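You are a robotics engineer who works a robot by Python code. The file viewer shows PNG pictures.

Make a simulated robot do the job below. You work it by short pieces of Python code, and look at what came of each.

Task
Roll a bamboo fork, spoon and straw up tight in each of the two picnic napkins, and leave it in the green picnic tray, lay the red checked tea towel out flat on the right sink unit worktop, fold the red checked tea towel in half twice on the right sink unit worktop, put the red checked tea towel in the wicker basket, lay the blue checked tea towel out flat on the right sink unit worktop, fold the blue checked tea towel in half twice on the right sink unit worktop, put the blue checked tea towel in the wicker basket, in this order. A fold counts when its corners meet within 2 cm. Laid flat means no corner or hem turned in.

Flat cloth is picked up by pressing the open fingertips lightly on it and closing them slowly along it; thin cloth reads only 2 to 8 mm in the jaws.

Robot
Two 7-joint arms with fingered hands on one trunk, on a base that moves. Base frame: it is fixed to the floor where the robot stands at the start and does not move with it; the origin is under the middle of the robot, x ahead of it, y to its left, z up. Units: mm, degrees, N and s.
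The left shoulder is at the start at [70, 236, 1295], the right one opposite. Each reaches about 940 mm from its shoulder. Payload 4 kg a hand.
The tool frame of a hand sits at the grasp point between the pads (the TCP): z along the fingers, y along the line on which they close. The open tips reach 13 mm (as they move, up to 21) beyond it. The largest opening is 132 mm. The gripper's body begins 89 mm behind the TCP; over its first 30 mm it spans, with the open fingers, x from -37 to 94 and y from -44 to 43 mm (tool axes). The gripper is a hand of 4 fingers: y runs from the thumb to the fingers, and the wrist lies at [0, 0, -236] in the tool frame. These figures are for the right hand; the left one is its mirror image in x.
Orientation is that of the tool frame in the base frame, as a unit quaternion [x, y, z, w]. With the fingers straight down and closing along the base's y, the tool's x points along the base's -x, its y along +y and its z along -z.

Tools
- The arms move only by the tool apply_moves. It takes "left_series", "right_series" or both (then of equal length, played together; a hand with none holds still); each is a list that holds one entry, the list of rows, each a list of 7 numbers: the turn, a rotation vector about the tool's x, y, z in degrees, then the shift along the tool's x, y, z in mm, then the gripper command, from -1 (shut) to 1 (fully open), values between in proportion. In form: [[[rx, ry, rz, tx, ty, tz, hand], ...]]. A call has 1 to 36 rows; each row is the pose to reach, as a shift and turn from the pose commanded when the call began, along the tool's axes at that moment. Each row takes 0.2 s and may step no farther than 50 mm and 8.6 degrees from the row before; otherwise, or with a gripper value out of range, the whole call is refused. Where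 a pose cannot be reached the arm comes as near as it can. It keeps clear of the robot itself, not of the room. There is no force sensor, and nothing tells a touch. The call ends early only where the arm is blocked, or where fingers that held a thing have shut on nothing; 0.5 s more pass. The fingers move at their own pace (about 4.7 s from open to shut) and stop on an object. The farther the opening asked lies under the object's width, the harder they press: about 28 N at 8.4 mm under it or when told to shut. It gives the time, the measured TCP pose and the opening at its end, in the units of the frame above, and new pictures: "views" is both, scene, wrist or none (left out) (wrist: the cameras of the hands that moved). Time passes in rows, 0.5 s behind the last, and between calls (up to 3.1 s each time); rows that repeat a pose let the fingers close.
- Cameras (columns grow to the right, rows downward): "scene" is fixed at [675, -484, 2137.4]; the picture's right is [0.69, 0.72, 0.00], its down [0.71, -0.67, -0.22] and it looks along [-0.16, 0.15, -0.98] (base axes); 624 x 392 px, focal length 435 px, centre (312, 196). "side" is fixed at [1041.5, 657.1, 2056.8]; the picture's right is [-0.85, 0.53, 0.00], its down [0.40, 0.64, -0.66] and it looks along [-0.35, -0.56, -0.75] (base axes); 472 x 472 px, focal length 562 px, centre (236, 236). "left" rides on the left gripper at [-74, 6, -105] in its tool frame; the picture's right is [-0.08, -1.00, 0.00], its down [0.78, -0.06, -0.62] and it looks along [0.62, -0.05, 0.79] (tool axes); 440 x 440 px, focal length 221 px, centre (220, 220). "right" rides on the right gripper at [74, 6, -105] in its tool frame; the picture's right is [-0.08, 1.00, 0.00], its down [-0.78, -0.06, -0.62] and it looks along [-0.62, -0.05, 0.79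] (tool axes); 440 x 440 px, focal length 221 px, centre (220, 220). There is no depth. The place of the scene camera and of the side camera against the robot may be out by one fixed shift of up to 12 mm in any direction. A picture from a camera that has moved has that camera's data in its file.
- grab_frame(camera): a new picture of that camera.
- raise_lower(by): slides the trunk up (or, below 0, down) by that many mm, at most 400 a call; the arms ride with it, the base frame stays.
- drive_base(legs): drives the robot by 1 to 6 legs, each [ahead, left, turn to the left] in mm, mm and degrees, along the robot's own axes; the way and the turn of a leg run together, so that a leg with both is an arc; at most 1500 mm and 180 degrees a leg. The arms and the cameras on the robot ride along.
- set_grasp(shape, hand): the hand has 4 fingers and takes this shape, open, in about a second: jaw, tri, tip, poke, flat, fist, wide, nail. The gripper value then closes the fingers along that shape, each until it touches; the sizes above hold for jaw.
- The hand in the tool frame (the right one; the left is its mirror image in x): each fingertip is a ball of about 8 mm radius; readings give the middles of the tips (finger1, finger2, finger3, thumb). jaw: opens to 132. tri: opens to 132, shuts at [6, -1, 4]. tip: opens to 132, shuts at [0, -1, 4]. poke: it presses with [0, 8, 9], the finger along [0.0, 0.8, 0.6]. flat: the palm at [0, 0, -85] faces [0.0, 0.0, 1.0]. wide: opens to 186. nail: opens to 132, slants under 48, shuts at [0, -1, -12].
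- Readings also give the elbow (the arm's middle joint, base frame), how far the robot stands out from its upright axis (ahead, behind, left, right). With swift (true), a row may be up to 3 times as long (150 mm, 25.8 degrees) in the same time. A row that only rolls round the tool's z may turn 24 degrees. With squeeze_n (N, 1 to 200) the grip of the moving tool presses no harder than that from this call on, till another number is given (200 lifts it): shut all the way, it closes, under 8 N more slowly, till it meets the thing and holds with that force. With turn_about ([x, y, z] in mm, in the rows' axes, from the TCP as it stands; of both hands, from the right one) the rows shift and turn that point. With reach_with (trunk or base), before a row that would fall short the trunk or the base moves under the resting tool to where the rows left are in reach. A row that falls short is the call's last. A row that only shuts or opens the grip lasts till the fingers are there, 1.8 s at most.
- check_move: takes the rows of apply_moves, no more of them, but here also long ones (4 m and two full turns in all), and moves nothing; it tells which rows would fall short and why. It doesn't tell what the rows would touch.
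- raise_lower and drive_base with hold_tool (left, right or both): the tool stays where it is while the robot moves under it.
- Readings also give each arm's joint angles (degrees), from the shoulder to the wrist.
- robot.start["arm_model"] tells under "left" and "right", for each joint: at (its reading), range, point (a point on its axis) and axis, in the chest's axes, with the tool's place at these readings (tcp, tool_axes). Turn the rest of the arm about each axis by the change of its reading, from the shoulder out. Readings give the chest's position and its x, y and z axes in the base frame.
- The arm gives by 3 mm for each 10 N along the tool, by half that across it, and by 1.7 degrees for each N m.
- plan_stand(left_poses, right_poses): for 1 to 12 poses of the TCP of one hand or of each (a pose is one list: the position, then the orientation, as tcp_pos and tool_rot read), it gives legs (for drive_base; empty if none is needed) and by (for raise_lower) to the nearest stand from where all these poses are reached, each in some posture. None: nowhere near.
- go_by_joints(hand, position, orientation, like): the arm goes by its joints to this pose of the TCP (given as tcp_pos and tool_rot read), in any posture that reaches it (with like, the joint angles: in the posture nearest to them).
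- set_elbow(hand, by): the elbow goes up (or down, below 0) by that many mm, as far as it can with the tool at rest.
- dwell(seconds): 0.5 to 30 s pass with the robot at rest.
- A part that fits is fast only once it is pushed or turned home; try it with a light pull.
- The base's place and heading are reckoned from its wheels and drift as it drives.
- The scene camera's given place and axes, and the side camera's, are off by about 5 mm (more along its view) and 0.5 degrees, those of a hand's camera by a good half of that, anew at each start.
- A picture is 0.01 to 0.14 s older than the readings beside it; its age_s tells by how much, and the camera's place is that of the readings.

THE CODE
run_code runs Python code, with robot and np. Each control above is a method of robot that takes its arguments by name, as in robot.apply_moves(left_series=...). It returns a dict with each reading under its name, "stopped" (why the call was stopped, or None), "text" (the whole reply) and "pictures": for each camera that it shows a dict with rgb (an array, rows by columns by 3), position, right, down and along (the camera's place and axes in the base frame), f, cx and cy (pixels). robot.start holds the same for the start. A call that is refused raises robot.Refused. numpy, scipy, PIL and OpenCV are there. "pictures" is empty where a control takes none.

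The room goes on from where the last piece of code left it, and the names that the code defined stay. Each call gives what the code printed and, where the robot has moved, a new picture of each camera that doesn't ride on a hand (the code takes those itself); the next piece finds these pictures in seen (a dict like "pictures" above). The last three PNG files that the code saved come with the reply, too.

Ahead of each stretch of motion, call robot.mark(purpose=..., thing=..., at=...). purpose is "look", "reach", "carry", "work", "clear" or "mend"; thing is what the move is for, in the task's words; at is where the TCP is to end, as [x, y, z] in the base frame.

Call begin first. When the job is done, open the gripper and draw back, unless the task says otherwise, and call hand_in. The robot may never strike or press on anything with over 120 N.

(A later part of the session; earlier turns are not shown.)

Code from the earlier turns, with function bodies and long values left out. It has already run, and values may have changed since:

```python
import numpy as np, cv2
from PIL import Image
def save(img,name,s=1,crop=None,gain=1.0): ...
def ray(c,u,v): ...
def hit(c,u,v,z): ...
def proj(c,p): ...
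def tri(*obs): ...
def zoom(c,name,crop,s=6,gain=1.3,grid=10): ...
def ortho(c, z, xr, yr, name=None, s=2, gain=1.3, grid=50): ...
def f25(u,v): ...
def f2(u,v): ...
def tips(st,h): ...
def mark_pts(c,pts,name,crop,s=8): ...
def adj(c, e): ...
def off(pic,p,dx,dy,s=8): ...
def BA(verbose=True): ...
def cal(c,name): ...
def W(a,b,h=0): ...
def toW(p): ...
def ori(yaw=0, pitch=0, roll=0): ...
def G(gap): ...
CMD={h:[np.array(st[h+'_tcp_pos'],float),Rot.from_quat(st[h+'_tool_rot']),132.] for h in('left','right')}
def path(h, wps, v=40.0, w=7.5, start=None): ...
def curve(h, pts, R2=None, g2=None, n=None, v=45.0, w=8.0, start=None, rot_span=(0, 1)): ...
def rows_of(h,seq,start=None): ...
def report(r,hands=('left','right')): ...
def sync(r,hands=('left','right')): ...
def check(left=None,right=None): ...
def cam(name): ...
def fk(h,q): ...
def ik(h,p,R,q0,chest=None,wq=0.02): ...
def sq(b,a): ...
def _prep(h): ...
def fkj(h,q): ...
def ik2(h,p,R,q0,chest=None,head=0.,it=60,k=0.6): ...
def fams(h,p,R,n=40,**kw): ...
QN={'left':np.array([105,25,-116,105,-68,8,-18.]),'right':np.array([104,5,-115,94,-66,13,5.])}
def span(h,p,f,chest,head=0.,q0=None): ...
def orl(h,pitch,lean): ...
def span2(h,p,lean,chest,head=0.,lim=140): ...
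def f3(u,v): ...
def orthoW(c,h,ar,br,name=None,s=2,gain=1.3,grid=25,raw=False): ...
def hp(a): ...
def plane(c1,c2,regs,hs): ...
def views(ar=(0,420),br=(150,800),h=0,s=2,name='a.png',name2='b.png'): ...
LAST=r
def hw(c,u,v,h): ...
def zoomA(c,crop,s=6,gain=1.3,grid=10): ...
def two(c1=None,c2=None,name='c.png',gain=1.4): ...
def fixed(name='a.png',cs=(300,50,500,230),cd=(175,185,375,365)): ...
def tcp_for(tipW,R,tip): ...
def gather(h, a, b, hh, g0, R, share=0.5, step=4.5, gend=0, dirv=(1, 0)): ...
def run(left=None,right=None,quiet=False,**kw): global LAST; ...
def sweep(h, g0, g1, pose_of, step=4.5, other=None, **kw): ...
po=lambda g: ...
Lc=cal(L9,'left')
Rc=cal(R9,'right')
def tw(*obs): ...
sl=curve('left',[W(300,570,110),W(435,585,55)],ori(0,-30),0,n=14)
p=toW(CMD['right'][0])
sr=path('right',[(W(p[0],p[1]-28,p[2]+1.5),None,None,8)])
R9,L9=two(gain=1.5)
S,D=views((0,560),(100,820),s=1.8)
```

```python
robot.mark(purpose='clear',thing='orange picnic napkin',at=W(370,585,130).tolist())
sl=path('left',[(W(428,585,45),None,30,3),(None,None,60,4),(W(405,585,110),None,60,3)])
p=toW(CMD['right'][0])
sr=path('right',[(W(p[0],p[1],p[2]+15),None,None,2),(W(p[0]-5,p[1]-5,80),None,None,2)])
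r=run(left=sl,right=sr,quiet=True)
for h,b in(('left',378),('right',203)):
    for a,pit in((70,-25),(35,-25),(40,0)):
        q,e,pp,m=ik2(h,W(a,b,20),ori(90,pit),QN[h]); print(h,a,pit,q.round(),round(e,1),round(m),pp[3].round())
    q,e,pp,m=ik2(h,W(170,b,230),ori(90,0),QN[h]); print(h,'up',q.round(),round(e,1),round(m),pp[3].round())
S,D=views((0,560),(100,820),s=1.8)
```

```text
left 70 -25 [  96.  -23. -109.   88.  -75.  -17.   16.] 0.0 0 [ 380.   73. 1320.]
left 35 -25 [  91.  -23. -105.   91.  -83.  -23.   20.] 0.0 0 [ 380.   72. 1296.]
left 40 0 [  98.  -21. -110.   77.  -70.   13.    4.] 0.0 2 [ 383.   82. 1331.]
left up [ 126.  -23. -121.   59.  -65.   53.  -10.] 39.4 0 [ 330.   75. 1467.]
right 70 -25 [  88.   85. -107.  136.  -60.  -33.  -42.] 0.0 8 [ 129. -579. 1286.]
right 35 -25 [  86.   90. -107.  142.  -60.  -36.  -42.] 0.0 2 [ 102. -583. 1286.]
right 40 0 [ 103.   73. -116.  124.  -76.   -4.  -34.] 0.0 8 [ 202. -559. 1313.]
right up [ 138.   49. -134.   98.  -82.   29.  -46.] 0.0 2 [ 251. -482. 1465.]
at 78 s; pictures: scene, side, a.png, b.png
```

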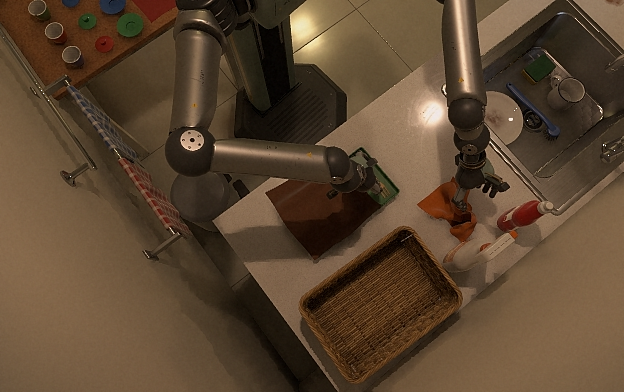

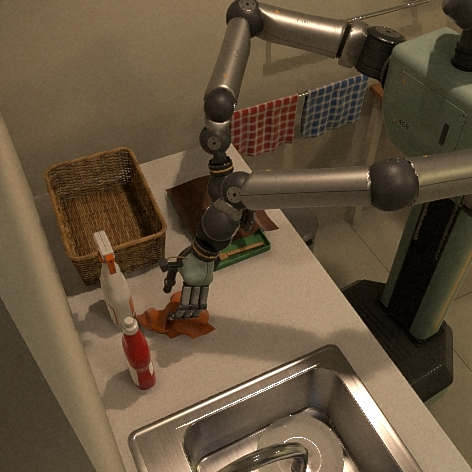

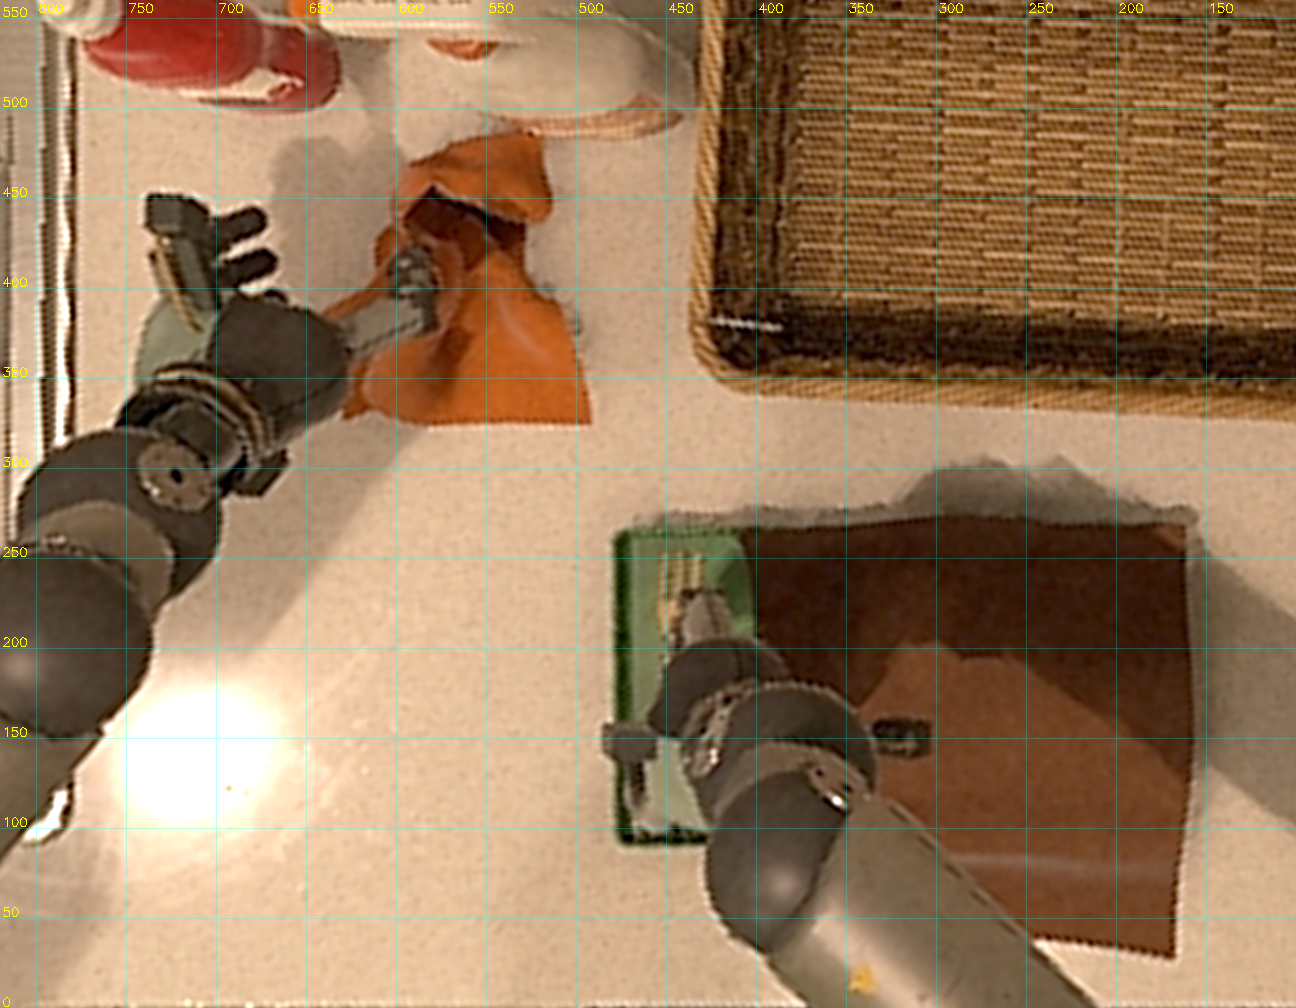

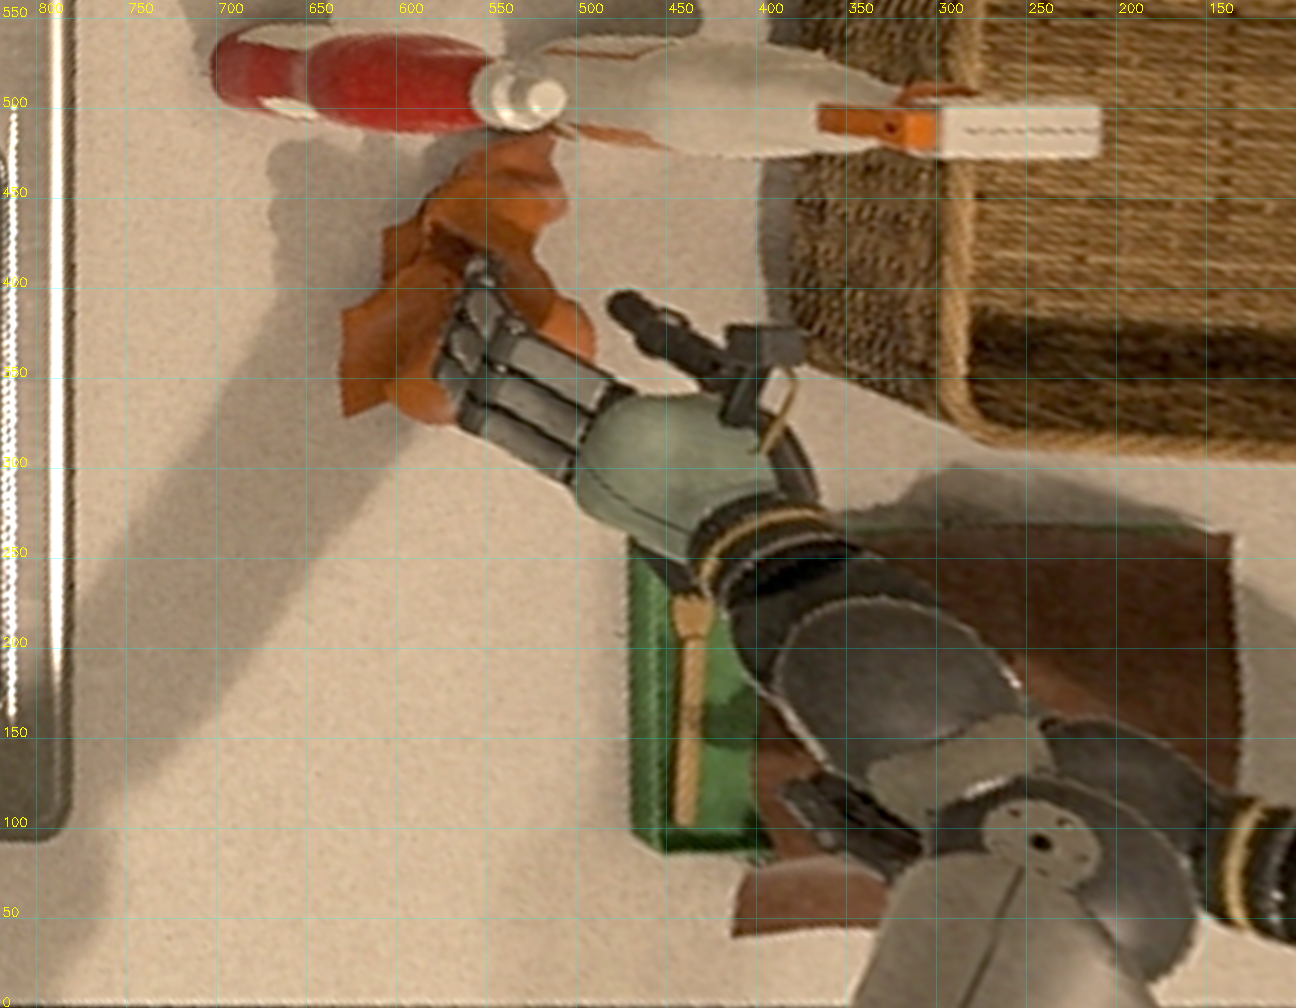

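```python
def margin(h,poses,ch,head=0.):
    q=QN[h].copy(); out=[]
    for p,R in poses:
        q,e,pp,m=ik2(h,p,R,q,ch,head); out.append(round(m) if e<1 else -round(e))
    return out
for cz in(1295,1350,1420):
  for head in(0,-6,-12):
    ch=[4,-1,cz]
    print(cz,head,'L',margin('left',[(W(a,b,hh),ori(90,pit,ln)) for a,b,hh,pit,ln in[(65,382,22,-18,0),(36,382,22,-18,0),(40,382,12,0,0),(100,400,120,-10,10),(150,450,220,-10,15),(260,718,200,-15,0),(50,718,12,0,0)]],ch,head),
     'R',margin('right',[(W(a,b,hh),ori(90,pit,ln)) for a,b,hh,pit,ln in[(65,203,22,-18,0),(36,203,22,-18,0),(40,203,12,0,0),(100,221,120,-10,0),(150,271,220,-10,0),(260,539,200,-15,-15),(50,539,12,0,0)]],ch,head))
```

```text
1295 0 L [2, 1, 2, 16, 23, 15, 16] R [11, 6, 7, 5, 6, 22, 18]
1295 -6 L [7, 6, 9, 22, 23, 14, 15] R [15, 10, 10, 9, 10, 23, 19]
1295 -12 L [12, 11, 16, 21, 22, 12, 13] R [19, 14, 12, 12, 12, 23, 19]
1350 0 L [2, 1, 2, 15, 23, 16, 17] R [16, 11, 11, 7, 8, 23, 18]
1350 -6 L [7, 6, 9, 21, 23, 15, 16] R [20, 15, 13, 11, 11, 24, 18]
1350 -12 L [13, 11, 16, 21, 22, 13, 15] R [24, 19, 14, 13, 13, 24, 17]
1420 0 L [4, 4, 2, 15, 22, 18, 18] R [24, 20, 18, 12, 10, 24, 18]
1420 -6 L [9, 8, 9, 19, 22, 17, 18] R [27, 23, 17, 14, 13, 25, 17]
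1420 -12 L [13, 11, 15, 20, 22, 15, 18] R [31, 27, 17, 15, 14, 25, 17]
at 78 s; pictures: none, as the robot has not moved
```

```python
robot.mark(purpose='reach',thing='brown picnic napkin',at=W(55,384,15).tolist())
Rp=ori(90,-12)
sl=curve('left',[W(250,560,150),W(70,420,130),W(58,384,55)],Rp,20,n=20)
sr=curve('right',[W(130,300,110),W(60,205,110),W(50,203,60)],Rp,20,n=14)
check(left=sl,right=sr+[sr[-1]]*(len(sl)-len(sr)))
r=run(left=sl,right=sr); R9,L9=two(gain=1.5)
HO={'left':-2.0,'right':3.5}
def oh(c,h,ar,br,dh=0,s=4,gain=1.6,grid=10): return orthoW(cal(c,h),HO[h]+dh,ar,br,s=s,gain=gain,grid=grid)
Image.fromarray(np.hstack([oh(L9,'left',(-20,130),(290,450),1),oh(R9,'right',(-20,130),(140,300),1)])).save('a.png')
```

```text
every row is in reach
left fingertips at the last pose, as now bent (base frame): [[393.0, -156.0, 952.0], [391.0, -179.0, 952.0], [390.0, -202.0, 952.0], [466.0, -187.0, 969.0]]
right fingertips at the last pose, as now bent (base frame): [[372.0, -382.0, 957.0], [374.0, -359.0, 957.0], [377.0, -337.0, 958.0], [430.0, -365.0, 972.0]]
left W [ 57.7 385.5  53.7] err [-0.3  1.5 -1.3] rot err [0.1 0.1 0. ] gap 20.9 jaw
   tips [[-23.2, 17.8, 5.3], [0.1, 17.5, 4.5], [23.2, 18.1, 5.1], [-0.1, -18.8, 3.1]] tip h [44.7 45.6 45.  54.6]
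   q [106.1, -19.5, -108.8, 88.5, -68.6, 3.7, 12.6] elbow [377.8, 92.0, 1372.9]
right W [ 49.1 204.3  58.7] err [-0.9  1.3 -1.3] rot err [ 0.2  0.  -0. ] gap 18.9 jaw
   tips [[22.8, 18.1, 5.1], [0.2, 18.3, 6.5], [-23.5, 17.7, 4.9], [-0.2, -19.6, 4.3]] tip h [49.9 48.5 50.2 58.6]
   q [120.4, 78.6, -127.2, 135.6, -74.7, -12.0, -30.0] elbow [159.9, -570.9, 1325.1]
t 82.5 chest [3.7, -3.1, 1294.3] stopped None
at 82 s; pictures: scene, side, c.png, a.png
```

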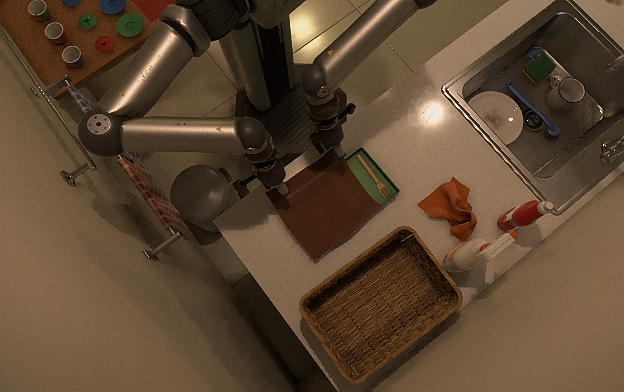

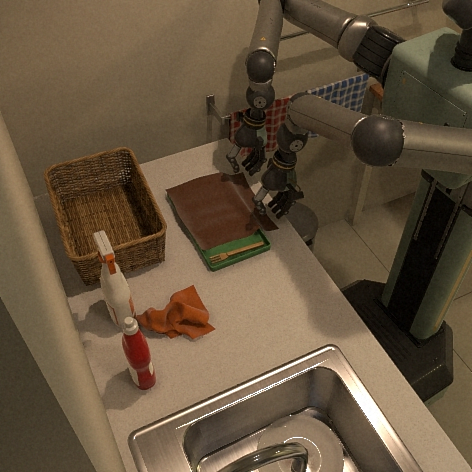

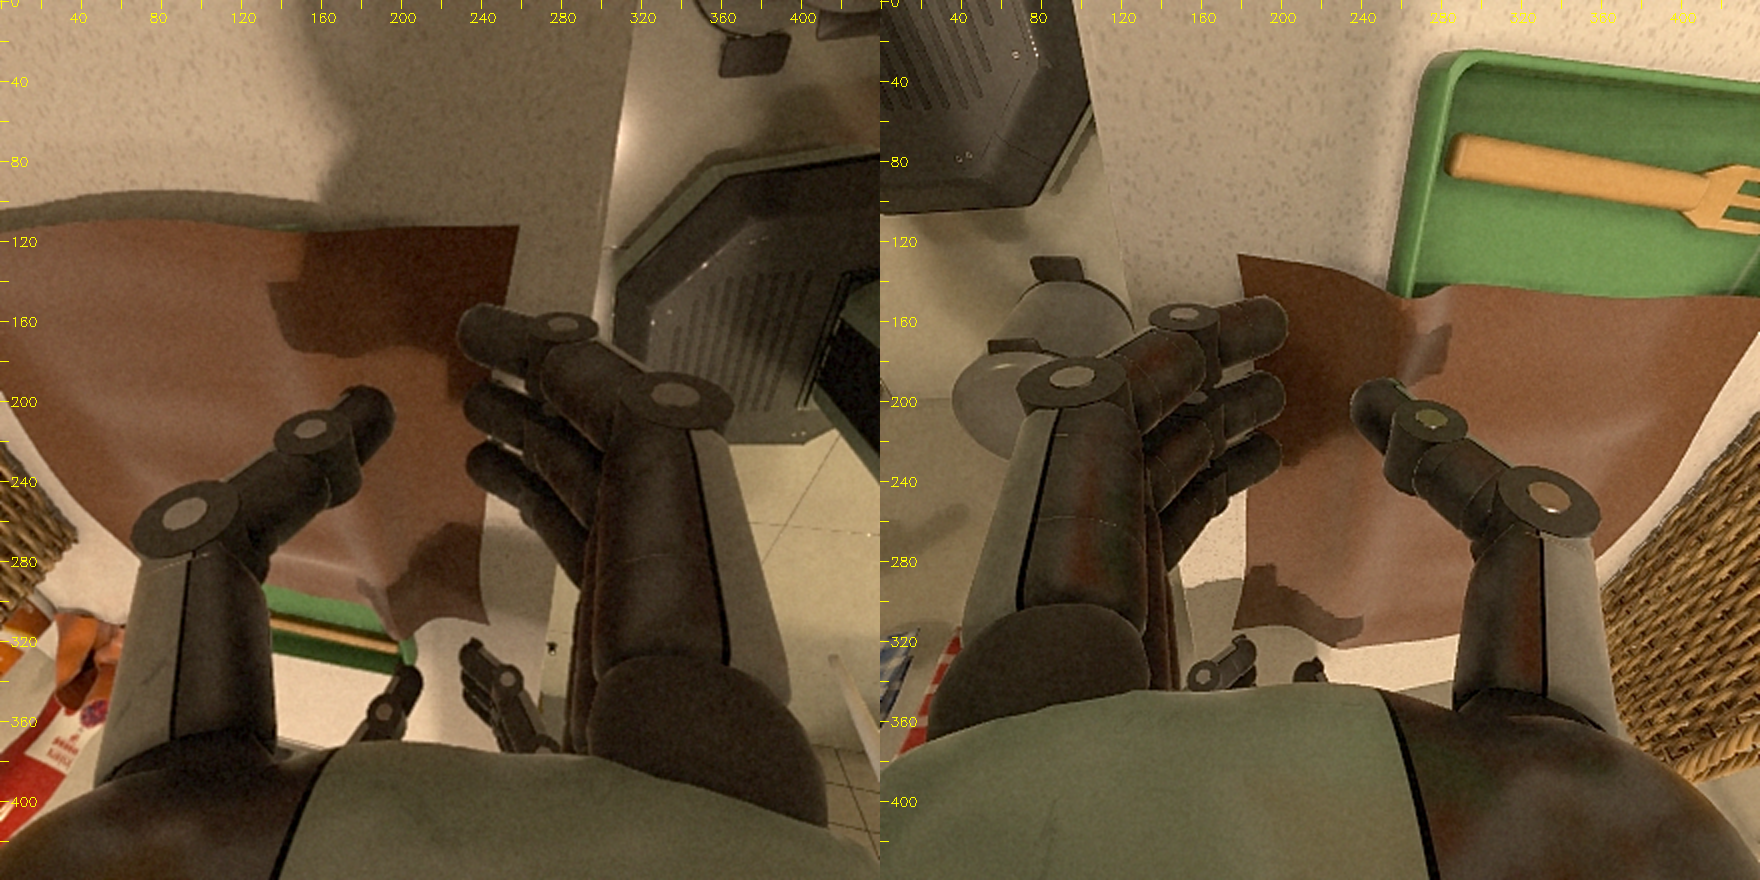

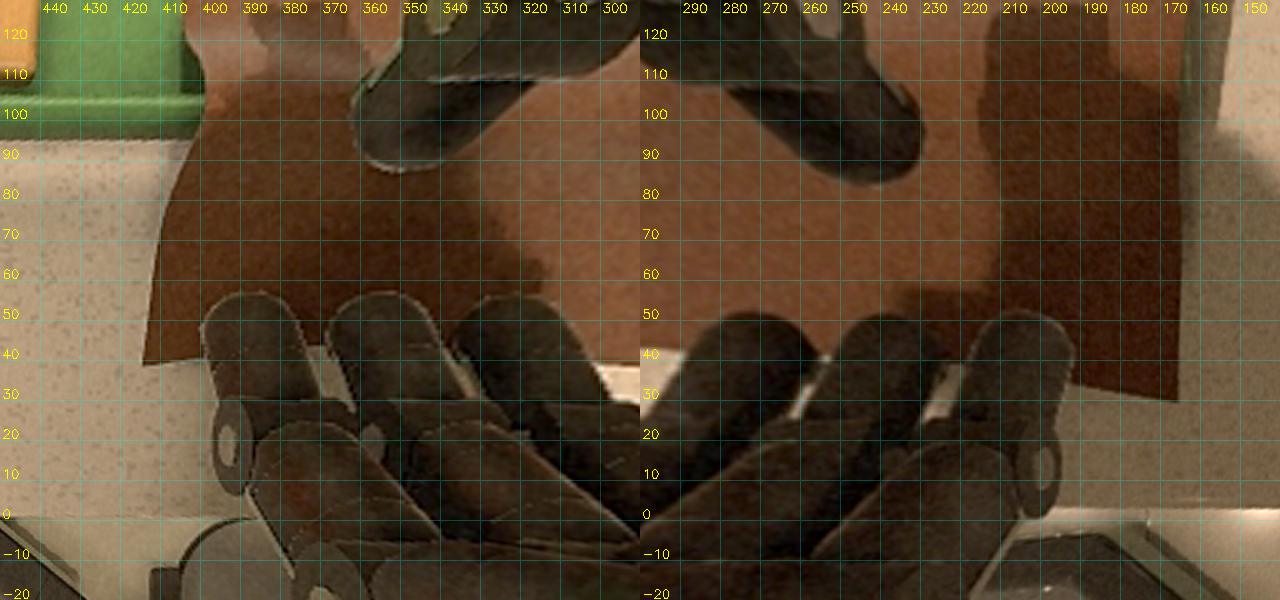

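```python
def by_finger(a,b,hh,R,g): return (W(a,b,hh)-R.apply([0,g/2+8,5]),R,float(g))
def by_thumb(a,b,hh,R,g): return (W(a,b,hh)-R.apply([0,-g/2-10,4]),R,float(g))
def tipsW(r,h): return toW(tips(r,h)).round(1)
sync(LAST)
TT={'left':6.8,'right':11.8}
seq={}
for h,a0,b,a1 in(('left',50,380,16),('right',44,203,18)):
    s=path(h,[by_finger(a0,b,TT[h]+10,Rp,14)+(2,),by_finger(a0,b,TT[h]-2,Rp,14)+(3,)])
    for t in np.linspace(0,1,8)[1:]: s.append(by_finger(a0+(a1-a0)*t,b,TT[h]-2,ori(90,-12),14+24*t))
    seq[h]=s
r=run(**seq); R9,L9=two(gain=1.7); print(tipsW(r,'left'),tipsW(r,'right'))
```

```text
left W [ 42.6 378.8  17.9] err [ 1.2 -1.2  2.6] rot err [-0.2 -0.  -0.1] gap 41.4 jaw
   tips [[-23.3, 29.7, 4.5], [0.0, 29.9, 5.2], [22.3, 29.6, 5.6], [-0.1, -28.0, 3.7]] tip h [ 7.4  6.7  6.4 20. ]
   q [102.0, -21.9, -111.4, 87.3, -67.4, 0.7, 13.9] elbow [376.8, 79.0, 1348.0]
right W [ 44.3 203.   21.9] err [ 0.9 -0.   1.6] rot err [ 0.2 -0.1 -0. ] gap 40.9 jaw
   tips [[23.2, 30.0, 5.1], [0.1, 30.2, 4.5], [-22.5, 29.4, 5.2], [-0.4, -27.5, 3.8]] tip h [10.5 11.1 10.7 24. ]
   q [111.4, 79.0, -125.8, 133.8, -69.8, -17.6, -33.1] elbow [162.0, -571.9, 1311.0]
t 85.4 chest [3.2, -2.5, 1294.2] stopped None
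[[ 14.4 402.    7.4]
 [ 14.4 378.7   6.7]
 [ 14.8 356.4   6.4]
 [ 70.7 378.9  20. ]] [[ 16.1 179.8  10.5]
 [ 15.7 202.9  11.1]
 [ 16.6 225.5  10.7]
 [ 72.  203.4  24. ]]
at 86 s; pictures: scene, side, c.png
```

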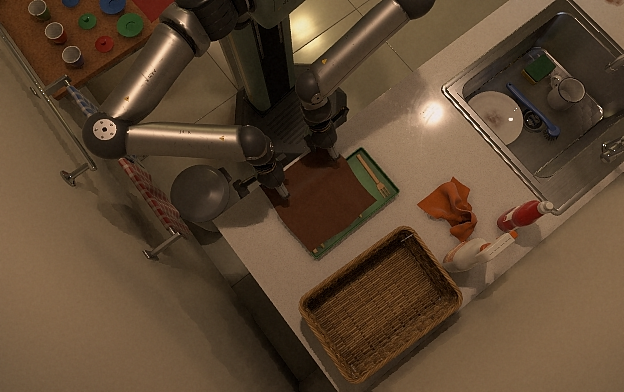

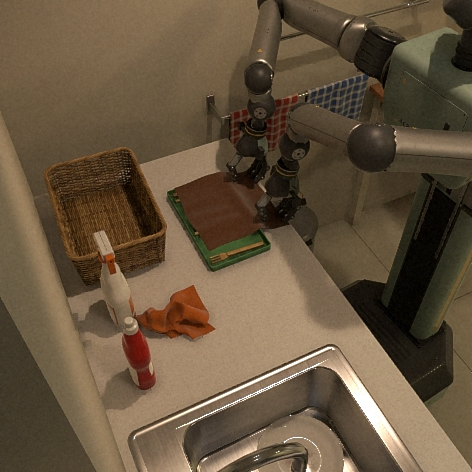

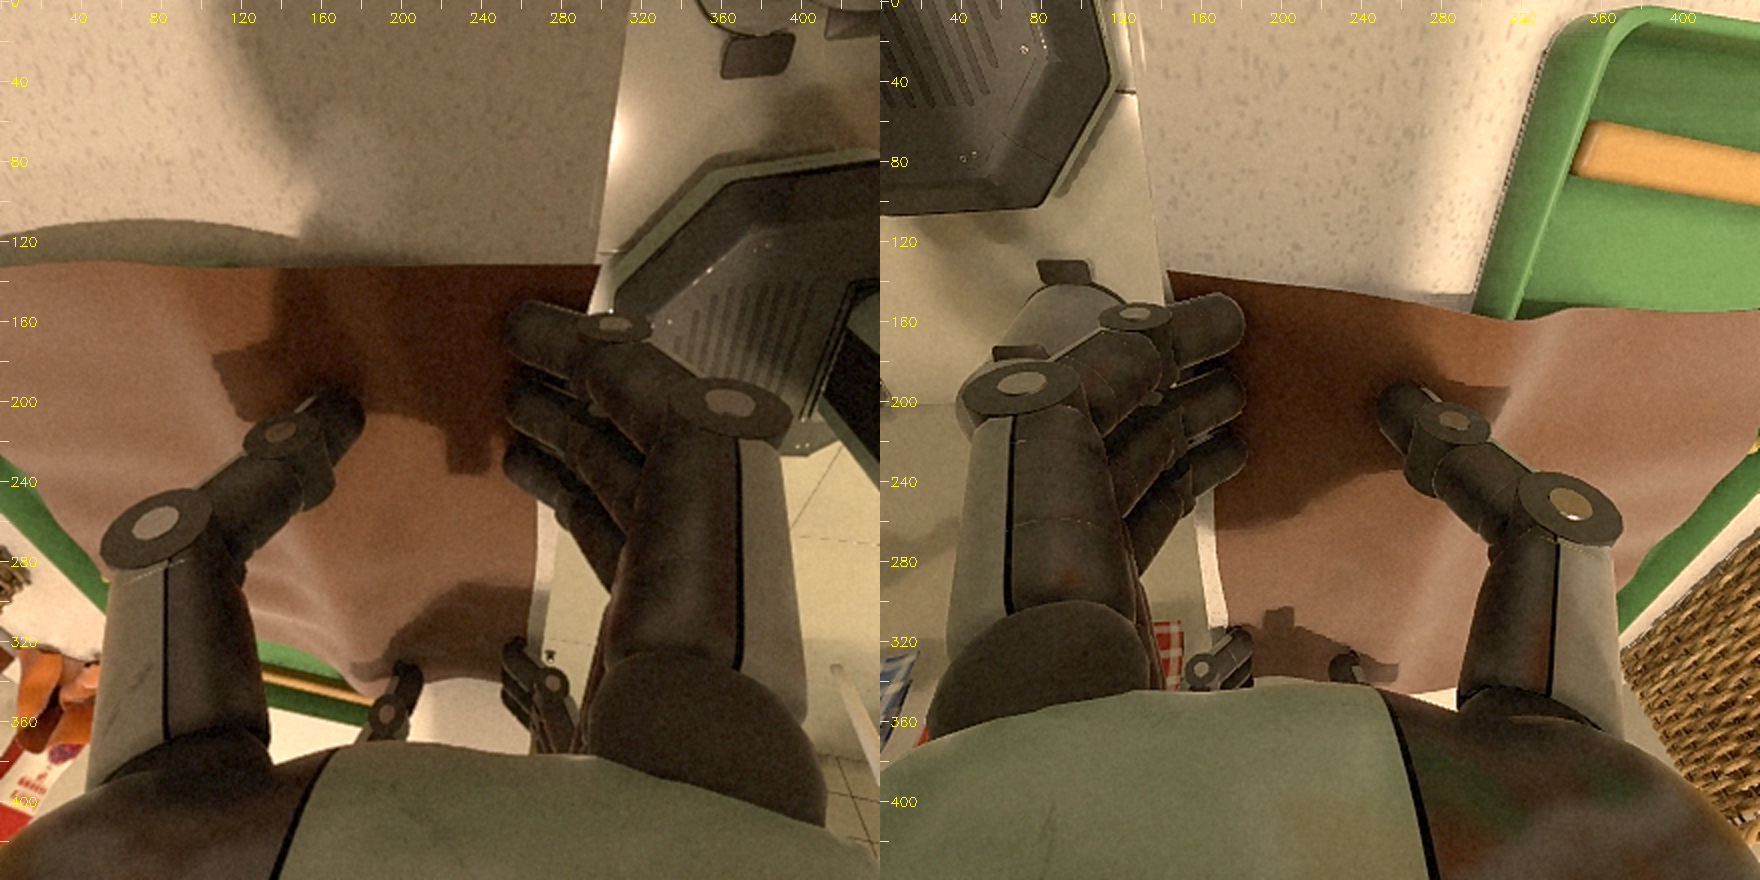

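```python
def pinch_rows(a,b,hh,g0,share=0.0,step=4.0,yaw=90,tail=3):
    # upright pinch closing along a (thumb far); a is the TCP at the start
    out=[]
    for g in list(np.arange(g0-step,9,-step))+[0]*(1+tail):
        out.append((W(a+(g0-max(g,4))*share,b,hh+5),ori(yaw,1.0+1.5*(g0-g)/g0),float(g)))
    return out
seq={}
for h,a1,b,t in(('left',16,380,6.8),('right',17,203,11.2)):
    s=path(h,[by_finger(a1,b,t-2,ori(90,1),38)+(4,)])
    seq[h]=s+pinch_rows(a1+27,b,t-2.5,38)
r=run(**seq,squeeze_n=12); R9,L9=two(gain=1.7)
```

```text
left W [ 44.  379.5  11.3] err [ 1.  -0.5  2. ] rot err [-0.1  0.1 -0.2] gap 4.4 jaw
   tips [[-22.9, 4.6, 2.3], [0.2, 11.0, 5.1], [23.2, 4.9, 2.7], [-0.5, -4.9, 0.3]] tip h [ 9.2  6.7  8.9 10.8]
   q [98.7, -21.3, -111.6, 75.3, -67.6, 16.4, 2.3] elbow [381.0, 82.0, 1330.0]
right W [ 44.3 203.3  15.2] err [0.3 0.3 1.5] rot err [ 0.2 -0.4 -0.1] gap 5.3 jaw
   tips [[22.6, 5.0, 2.5], [0.3, 11.4, 5.1], [-23.4, 4.8, 2.2], [0.7, -7.5, 1.3]] tip h [12.8 10.6 13.3 13.6]
   q [109.4, 69.6, -124.5, 122.2, -73.7, -0.9, -34.1] elbow [213.0, -552.0, 1326.0]
t 89.5 chest [3.7, -2.7, 1294.2] stopped None
at 90 s; pictures: scene, side, c.png
```

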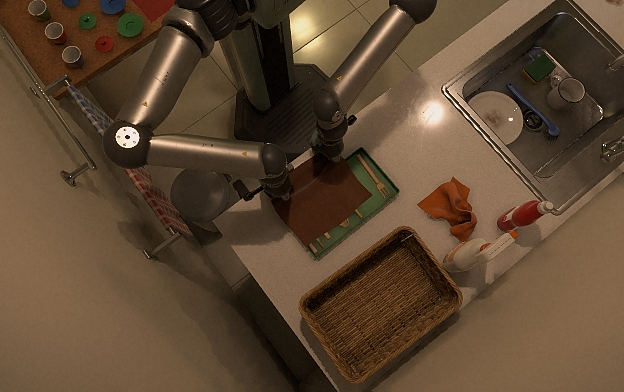

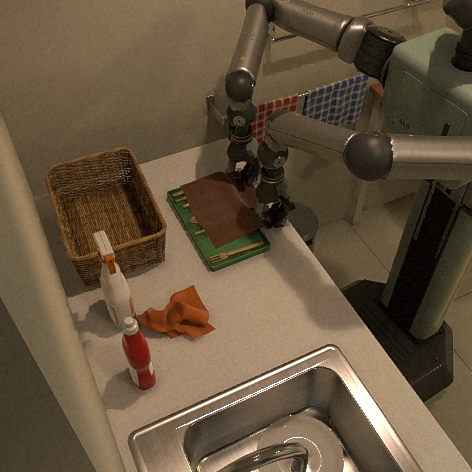

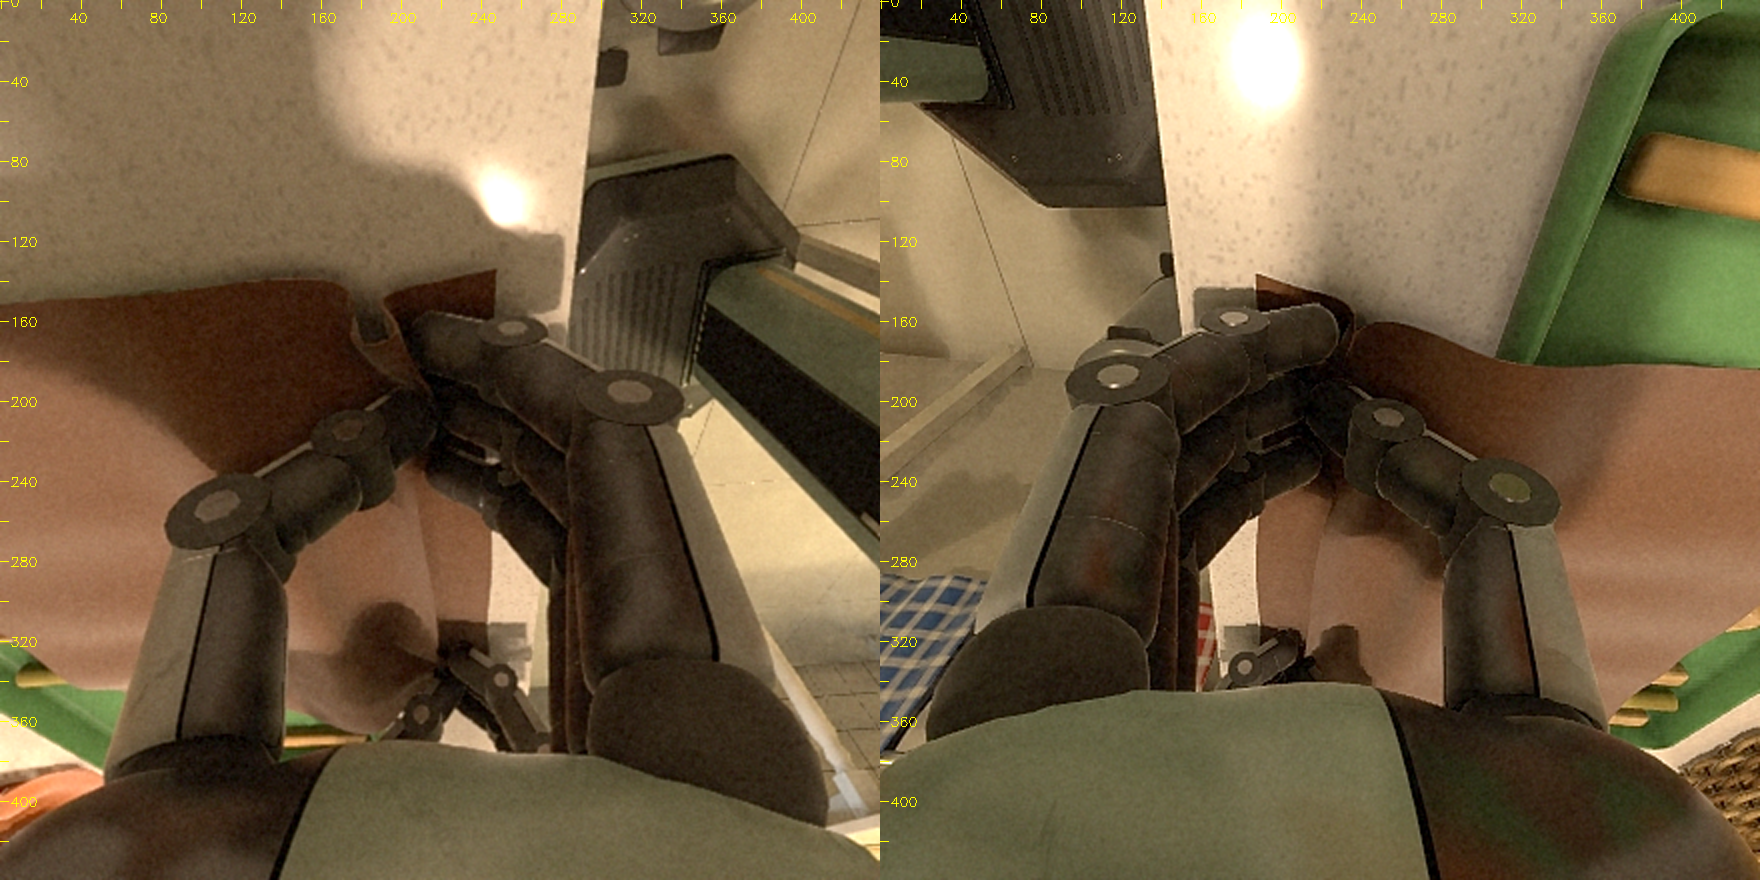

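```python
robot.mark(purpose='carry',thing='brown picnic napkin',at=W(75,630,12).tolist())
sl=path('left',[(W(46,380,25),None,0,2),(W(70,385,75),ori(90,0,4),0,4)])
sr=path('right',[(W(46,203,29),None,0,2),(W(70,208,80),ori(90,0),0,4)])
r=run(left=sl,right=sr); R9,L9=two(gain=1.7)
```

```text
left W [ 70.6 385.1  75.6] err [0.6 0.1 0.6] rot err [-0.2 -0.2 -0.2] gap 0.0 jaw
   tips [[-22.7, 3.8, 4.1], [0.2, 9.4, 5.6], [23.0, 3.8, 4.2], [0.2, -4.6, 1.7]] tip h [70.  70.1 73.  73.9]
   q [105.2, -15.6, -106.9, 80.0, -67.5, 18.0, 2.0] elbow [387.0, 112.8, 1372.1]
right W [ 69.9 207.7  79.9] err [-0.1 -0.3 -0.1] rot err [-0.1  0.1 -0.1] gap 2.4 jaw
   tips [[23.2, 2.3, 3.3], [0.4, 10.4, 5.7], [-22.8, 2.6, 2.6], [-0.2, -4.6, 0.7]] tip h [76.6 74.2 77.3 79.2]
   q [118.3, 68.2, -122.2, 122.5, -79.9, 5.3, -32.4] elbow [212.8, -547.9, 1353.0]
t 91.3 chest [4.5, -2.4, 1295.0] stopped None
at 92 s; pictures: scene, side, c.png
```

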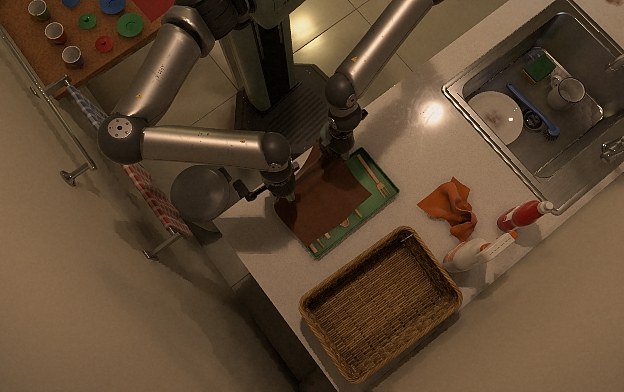

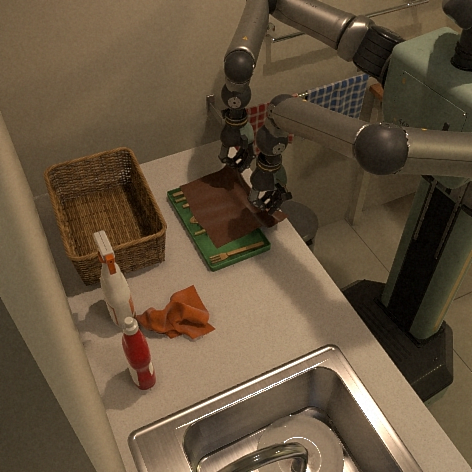

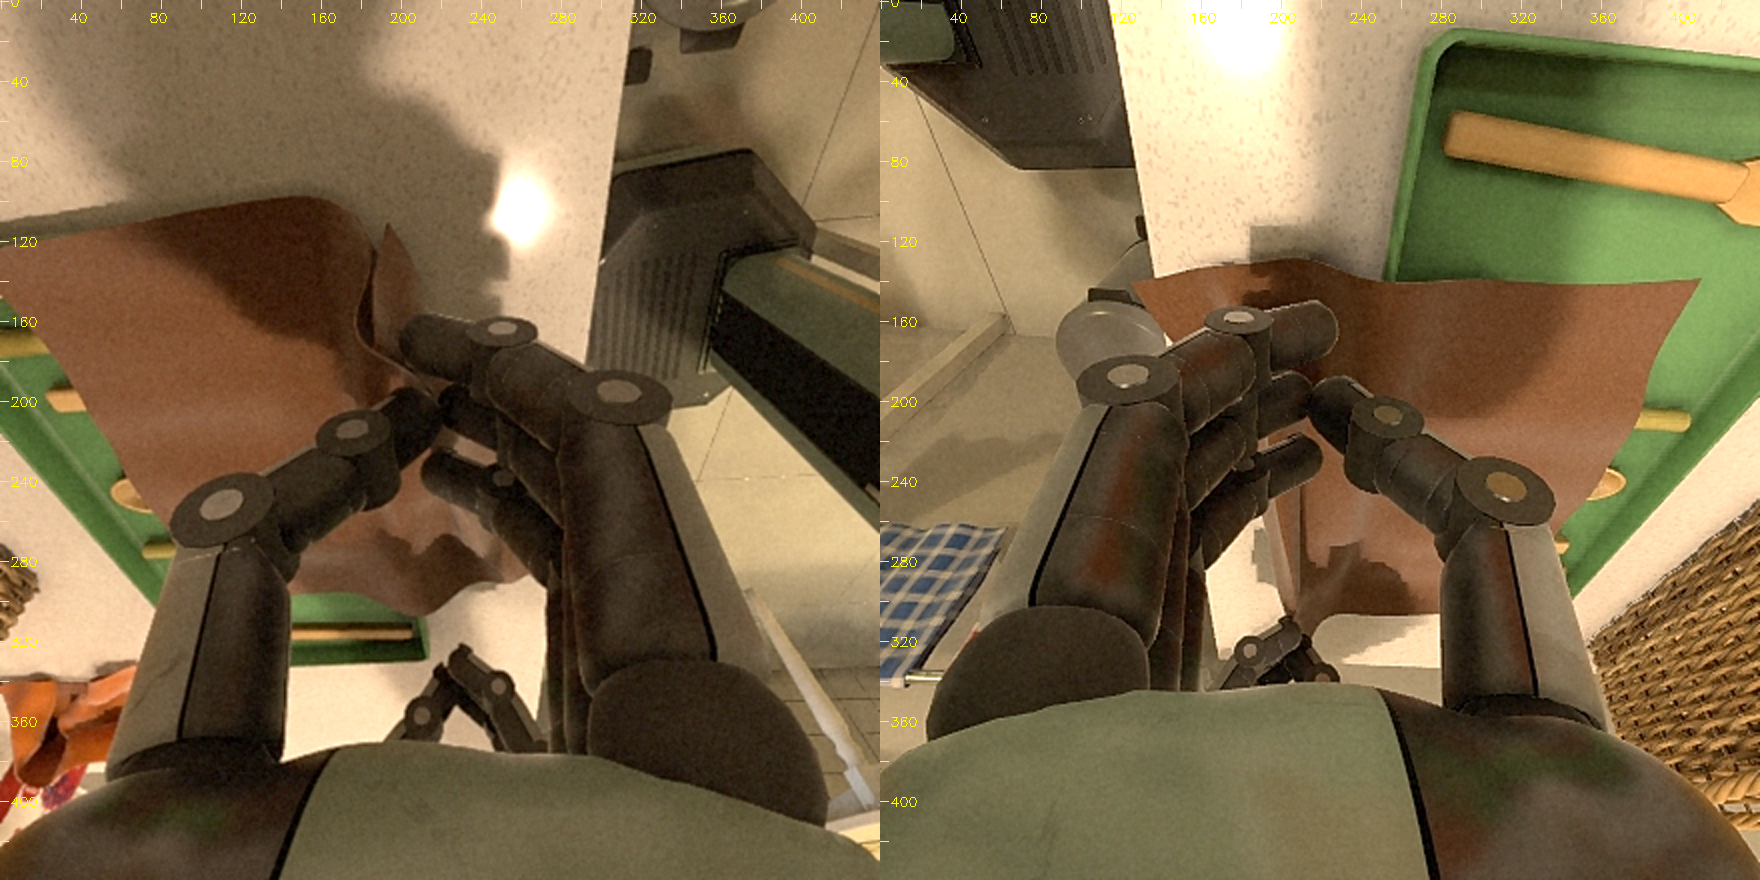

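```python
HIST=[]
def avg(name,n=4):
    cs=[cam(name) for _ in range(n)]; c=dict(cs[0]); c['rgb']=np.clip(np.mean([x['rgb'].astype(float) for x in cs],0),0,255).astype(np.uint8); return c
Ra=avg('right'); La=avg('left')
Image.fromarray(np.hstack([zoomA(Ra,(140,100,300,300),5,2.6),zoomA(La,(110,120,270,320),5,2.6)])).save('c.png')
fixed('a.png',(240,110,440,290),(140,130,340,310))
Image.fromarray(oh(La,'left',(-30,300),(250,490),1,s=3,grid=25)).save('b.png')
```

```text
at 93 s; pictures: c.png, a.png, b.png
```

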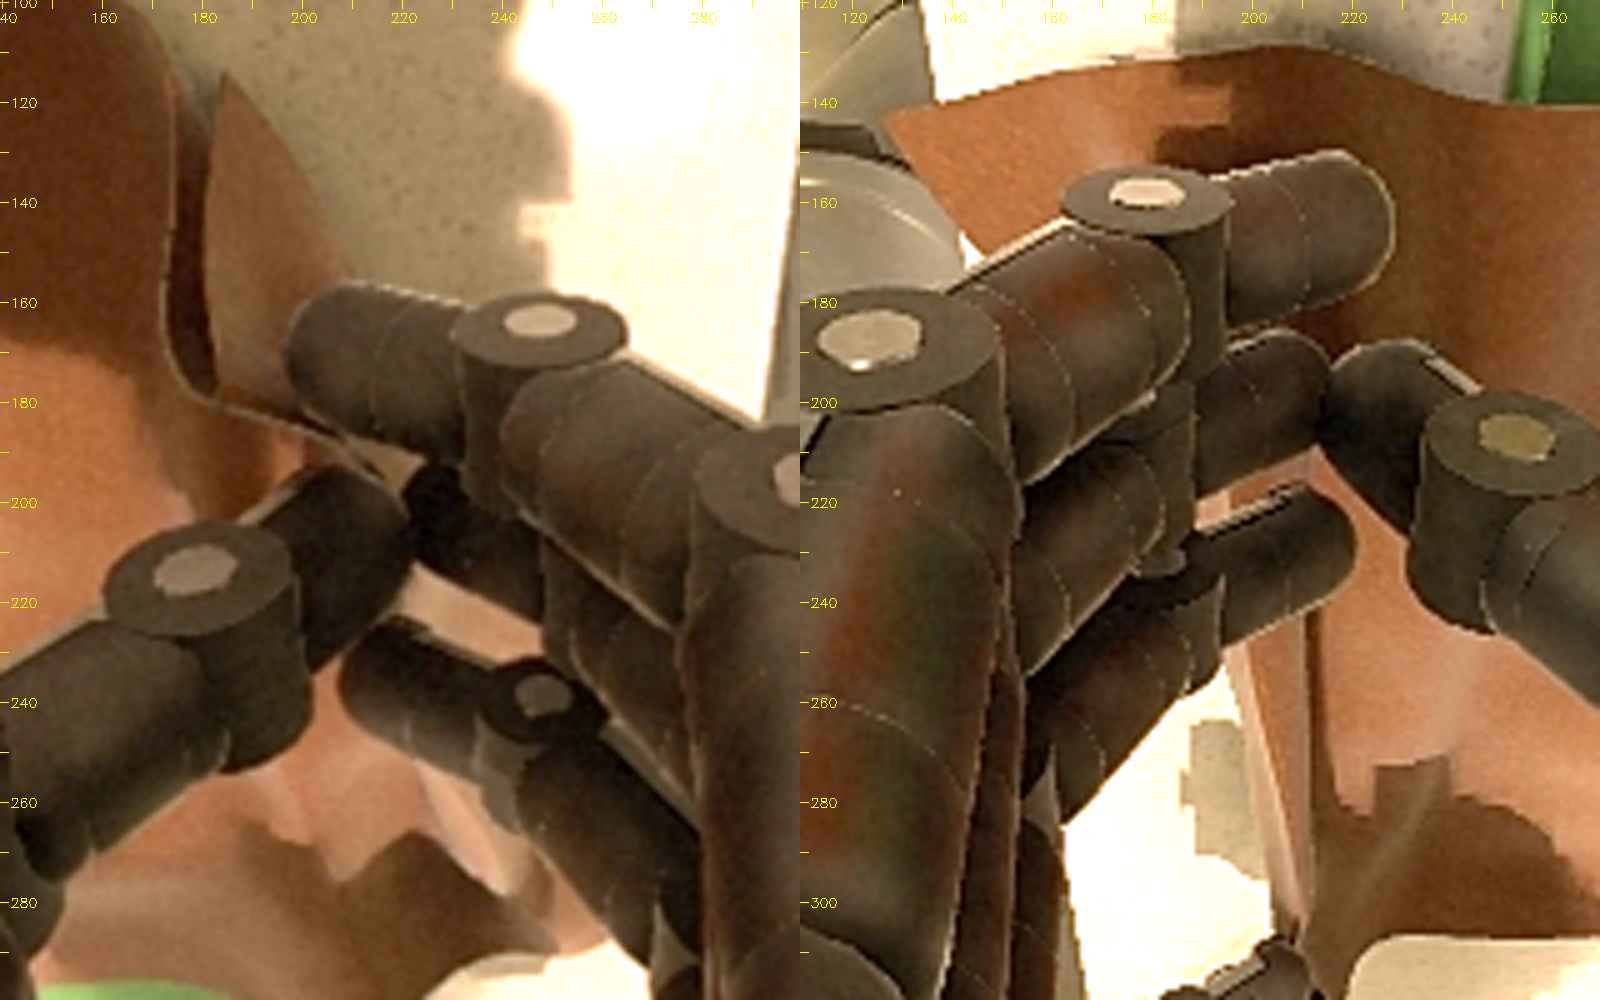

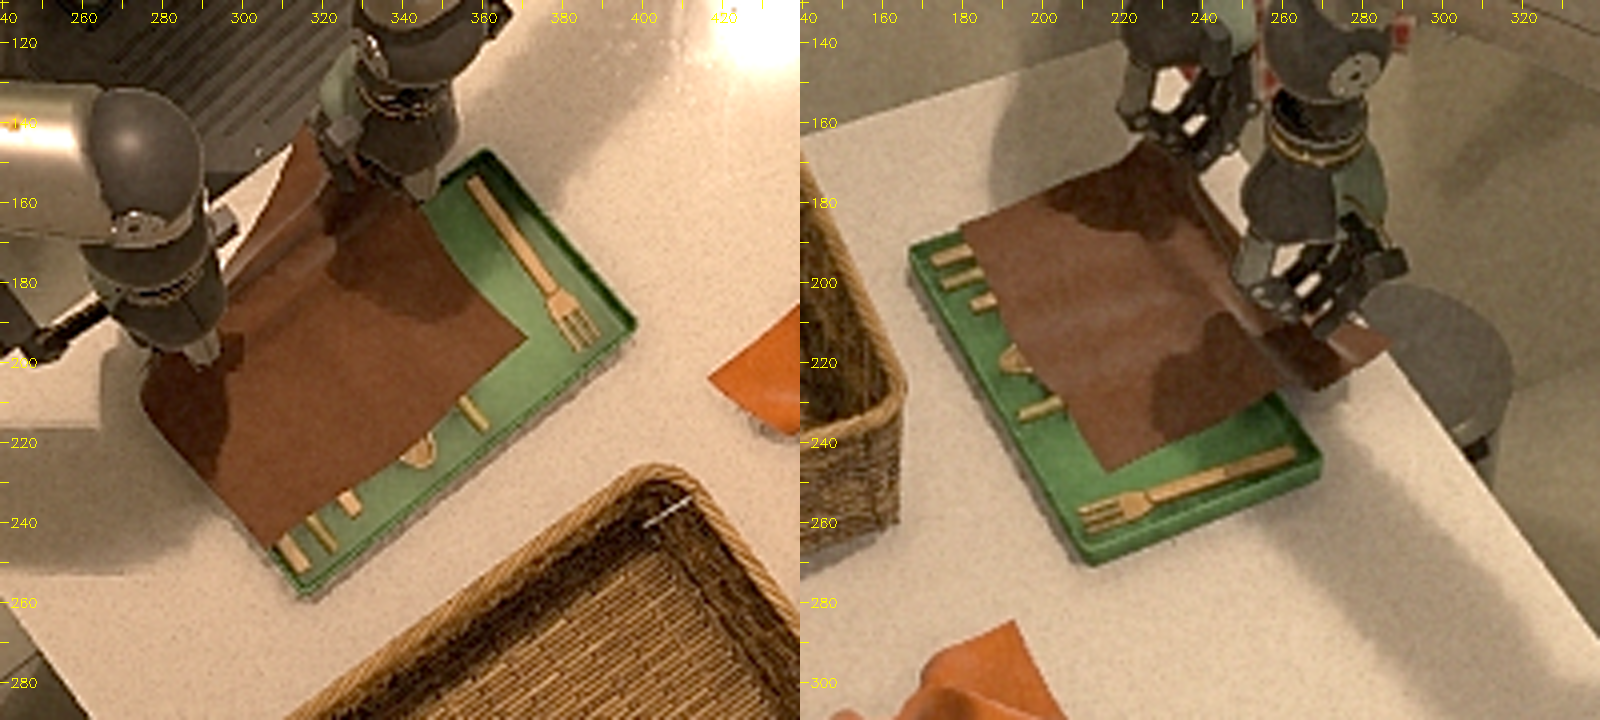

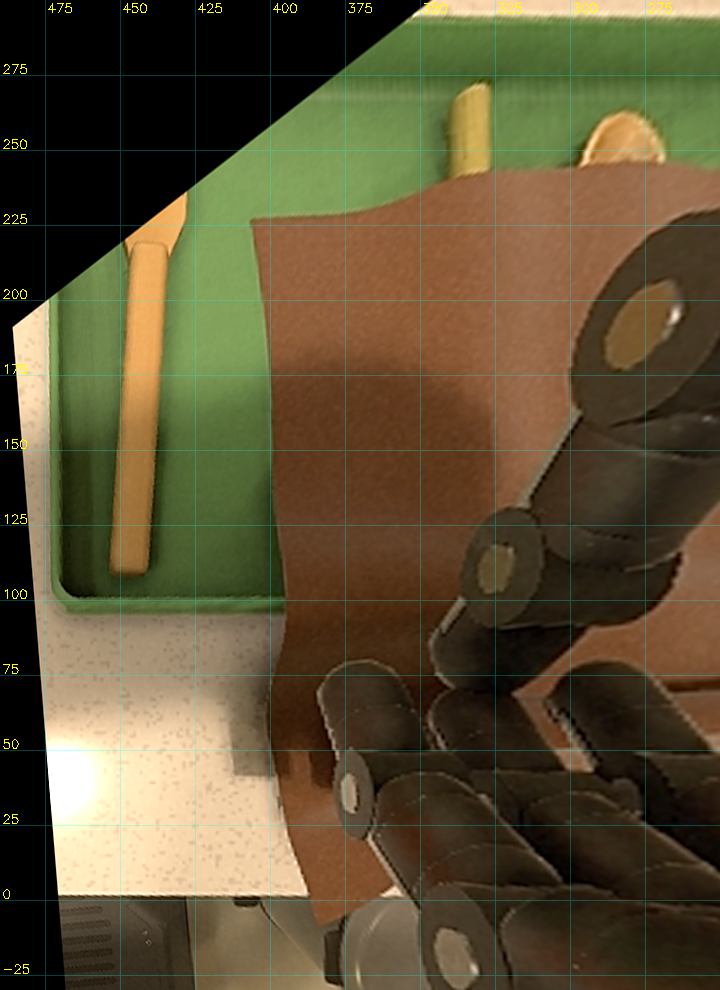

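```python
robot.mark(purpose='mend',thing='brown picnic napkin',at=W(45,355,15).tolist())
sl=path('left',[(W(55,372,85),ori(90,0,0),56,9)])
sr=path('right',[(W(62,205,125),ori(90,0,-4),0,7)])
r=run(left=sl,right=sr); R9,L9=two(gain=1.9); HIST.append((R9,L9))
S,D=fixed('a.png',(240,110,440,290),(140,130,340,310))
```

```text
left W [ 55.3 371.6  85.8] err [ 0.3 -0.4  0.8] rot err [-0.2  0.1 -0.1] gap 55.9 jaw
   tips [[-22.7, 36.2, 4.9], [0.5, 35.5, 4.9], [22.6, 36.1, 5.6], [-0.1, -37.3, 3.9]] tip h [81.  81.  80.4 81.7]
   q [107.3, -20.9, -106.4, 76.7, -71.3, 20.9, 3.0] elbow [371.8, 83.9, 1378.9]
right W [ 61.8 204.4 124.6] err [-0.2 -0.6 -0.4] rot err [ 0.1 -0.2 -0.2] gap 0.0 jaw
   tips [[22.8, 1.2, 4.2], [0.0, 8.9, 6.4], [-23.5, 2.2, 4.1], [-0.6, -3.8, 2.3]] tip h [118.7 118.2 122.2 122.4]
   q [127.5, 72.5, -122.9, 124.1, -83.2, 12.7, -35.0] elbow [182.9, -559.1, 1359.0]
t 95.7 chest [3.8, -3.0, 1293.7] stopped None
at 96 s; pictures: scene, side, c.png, a.png
```

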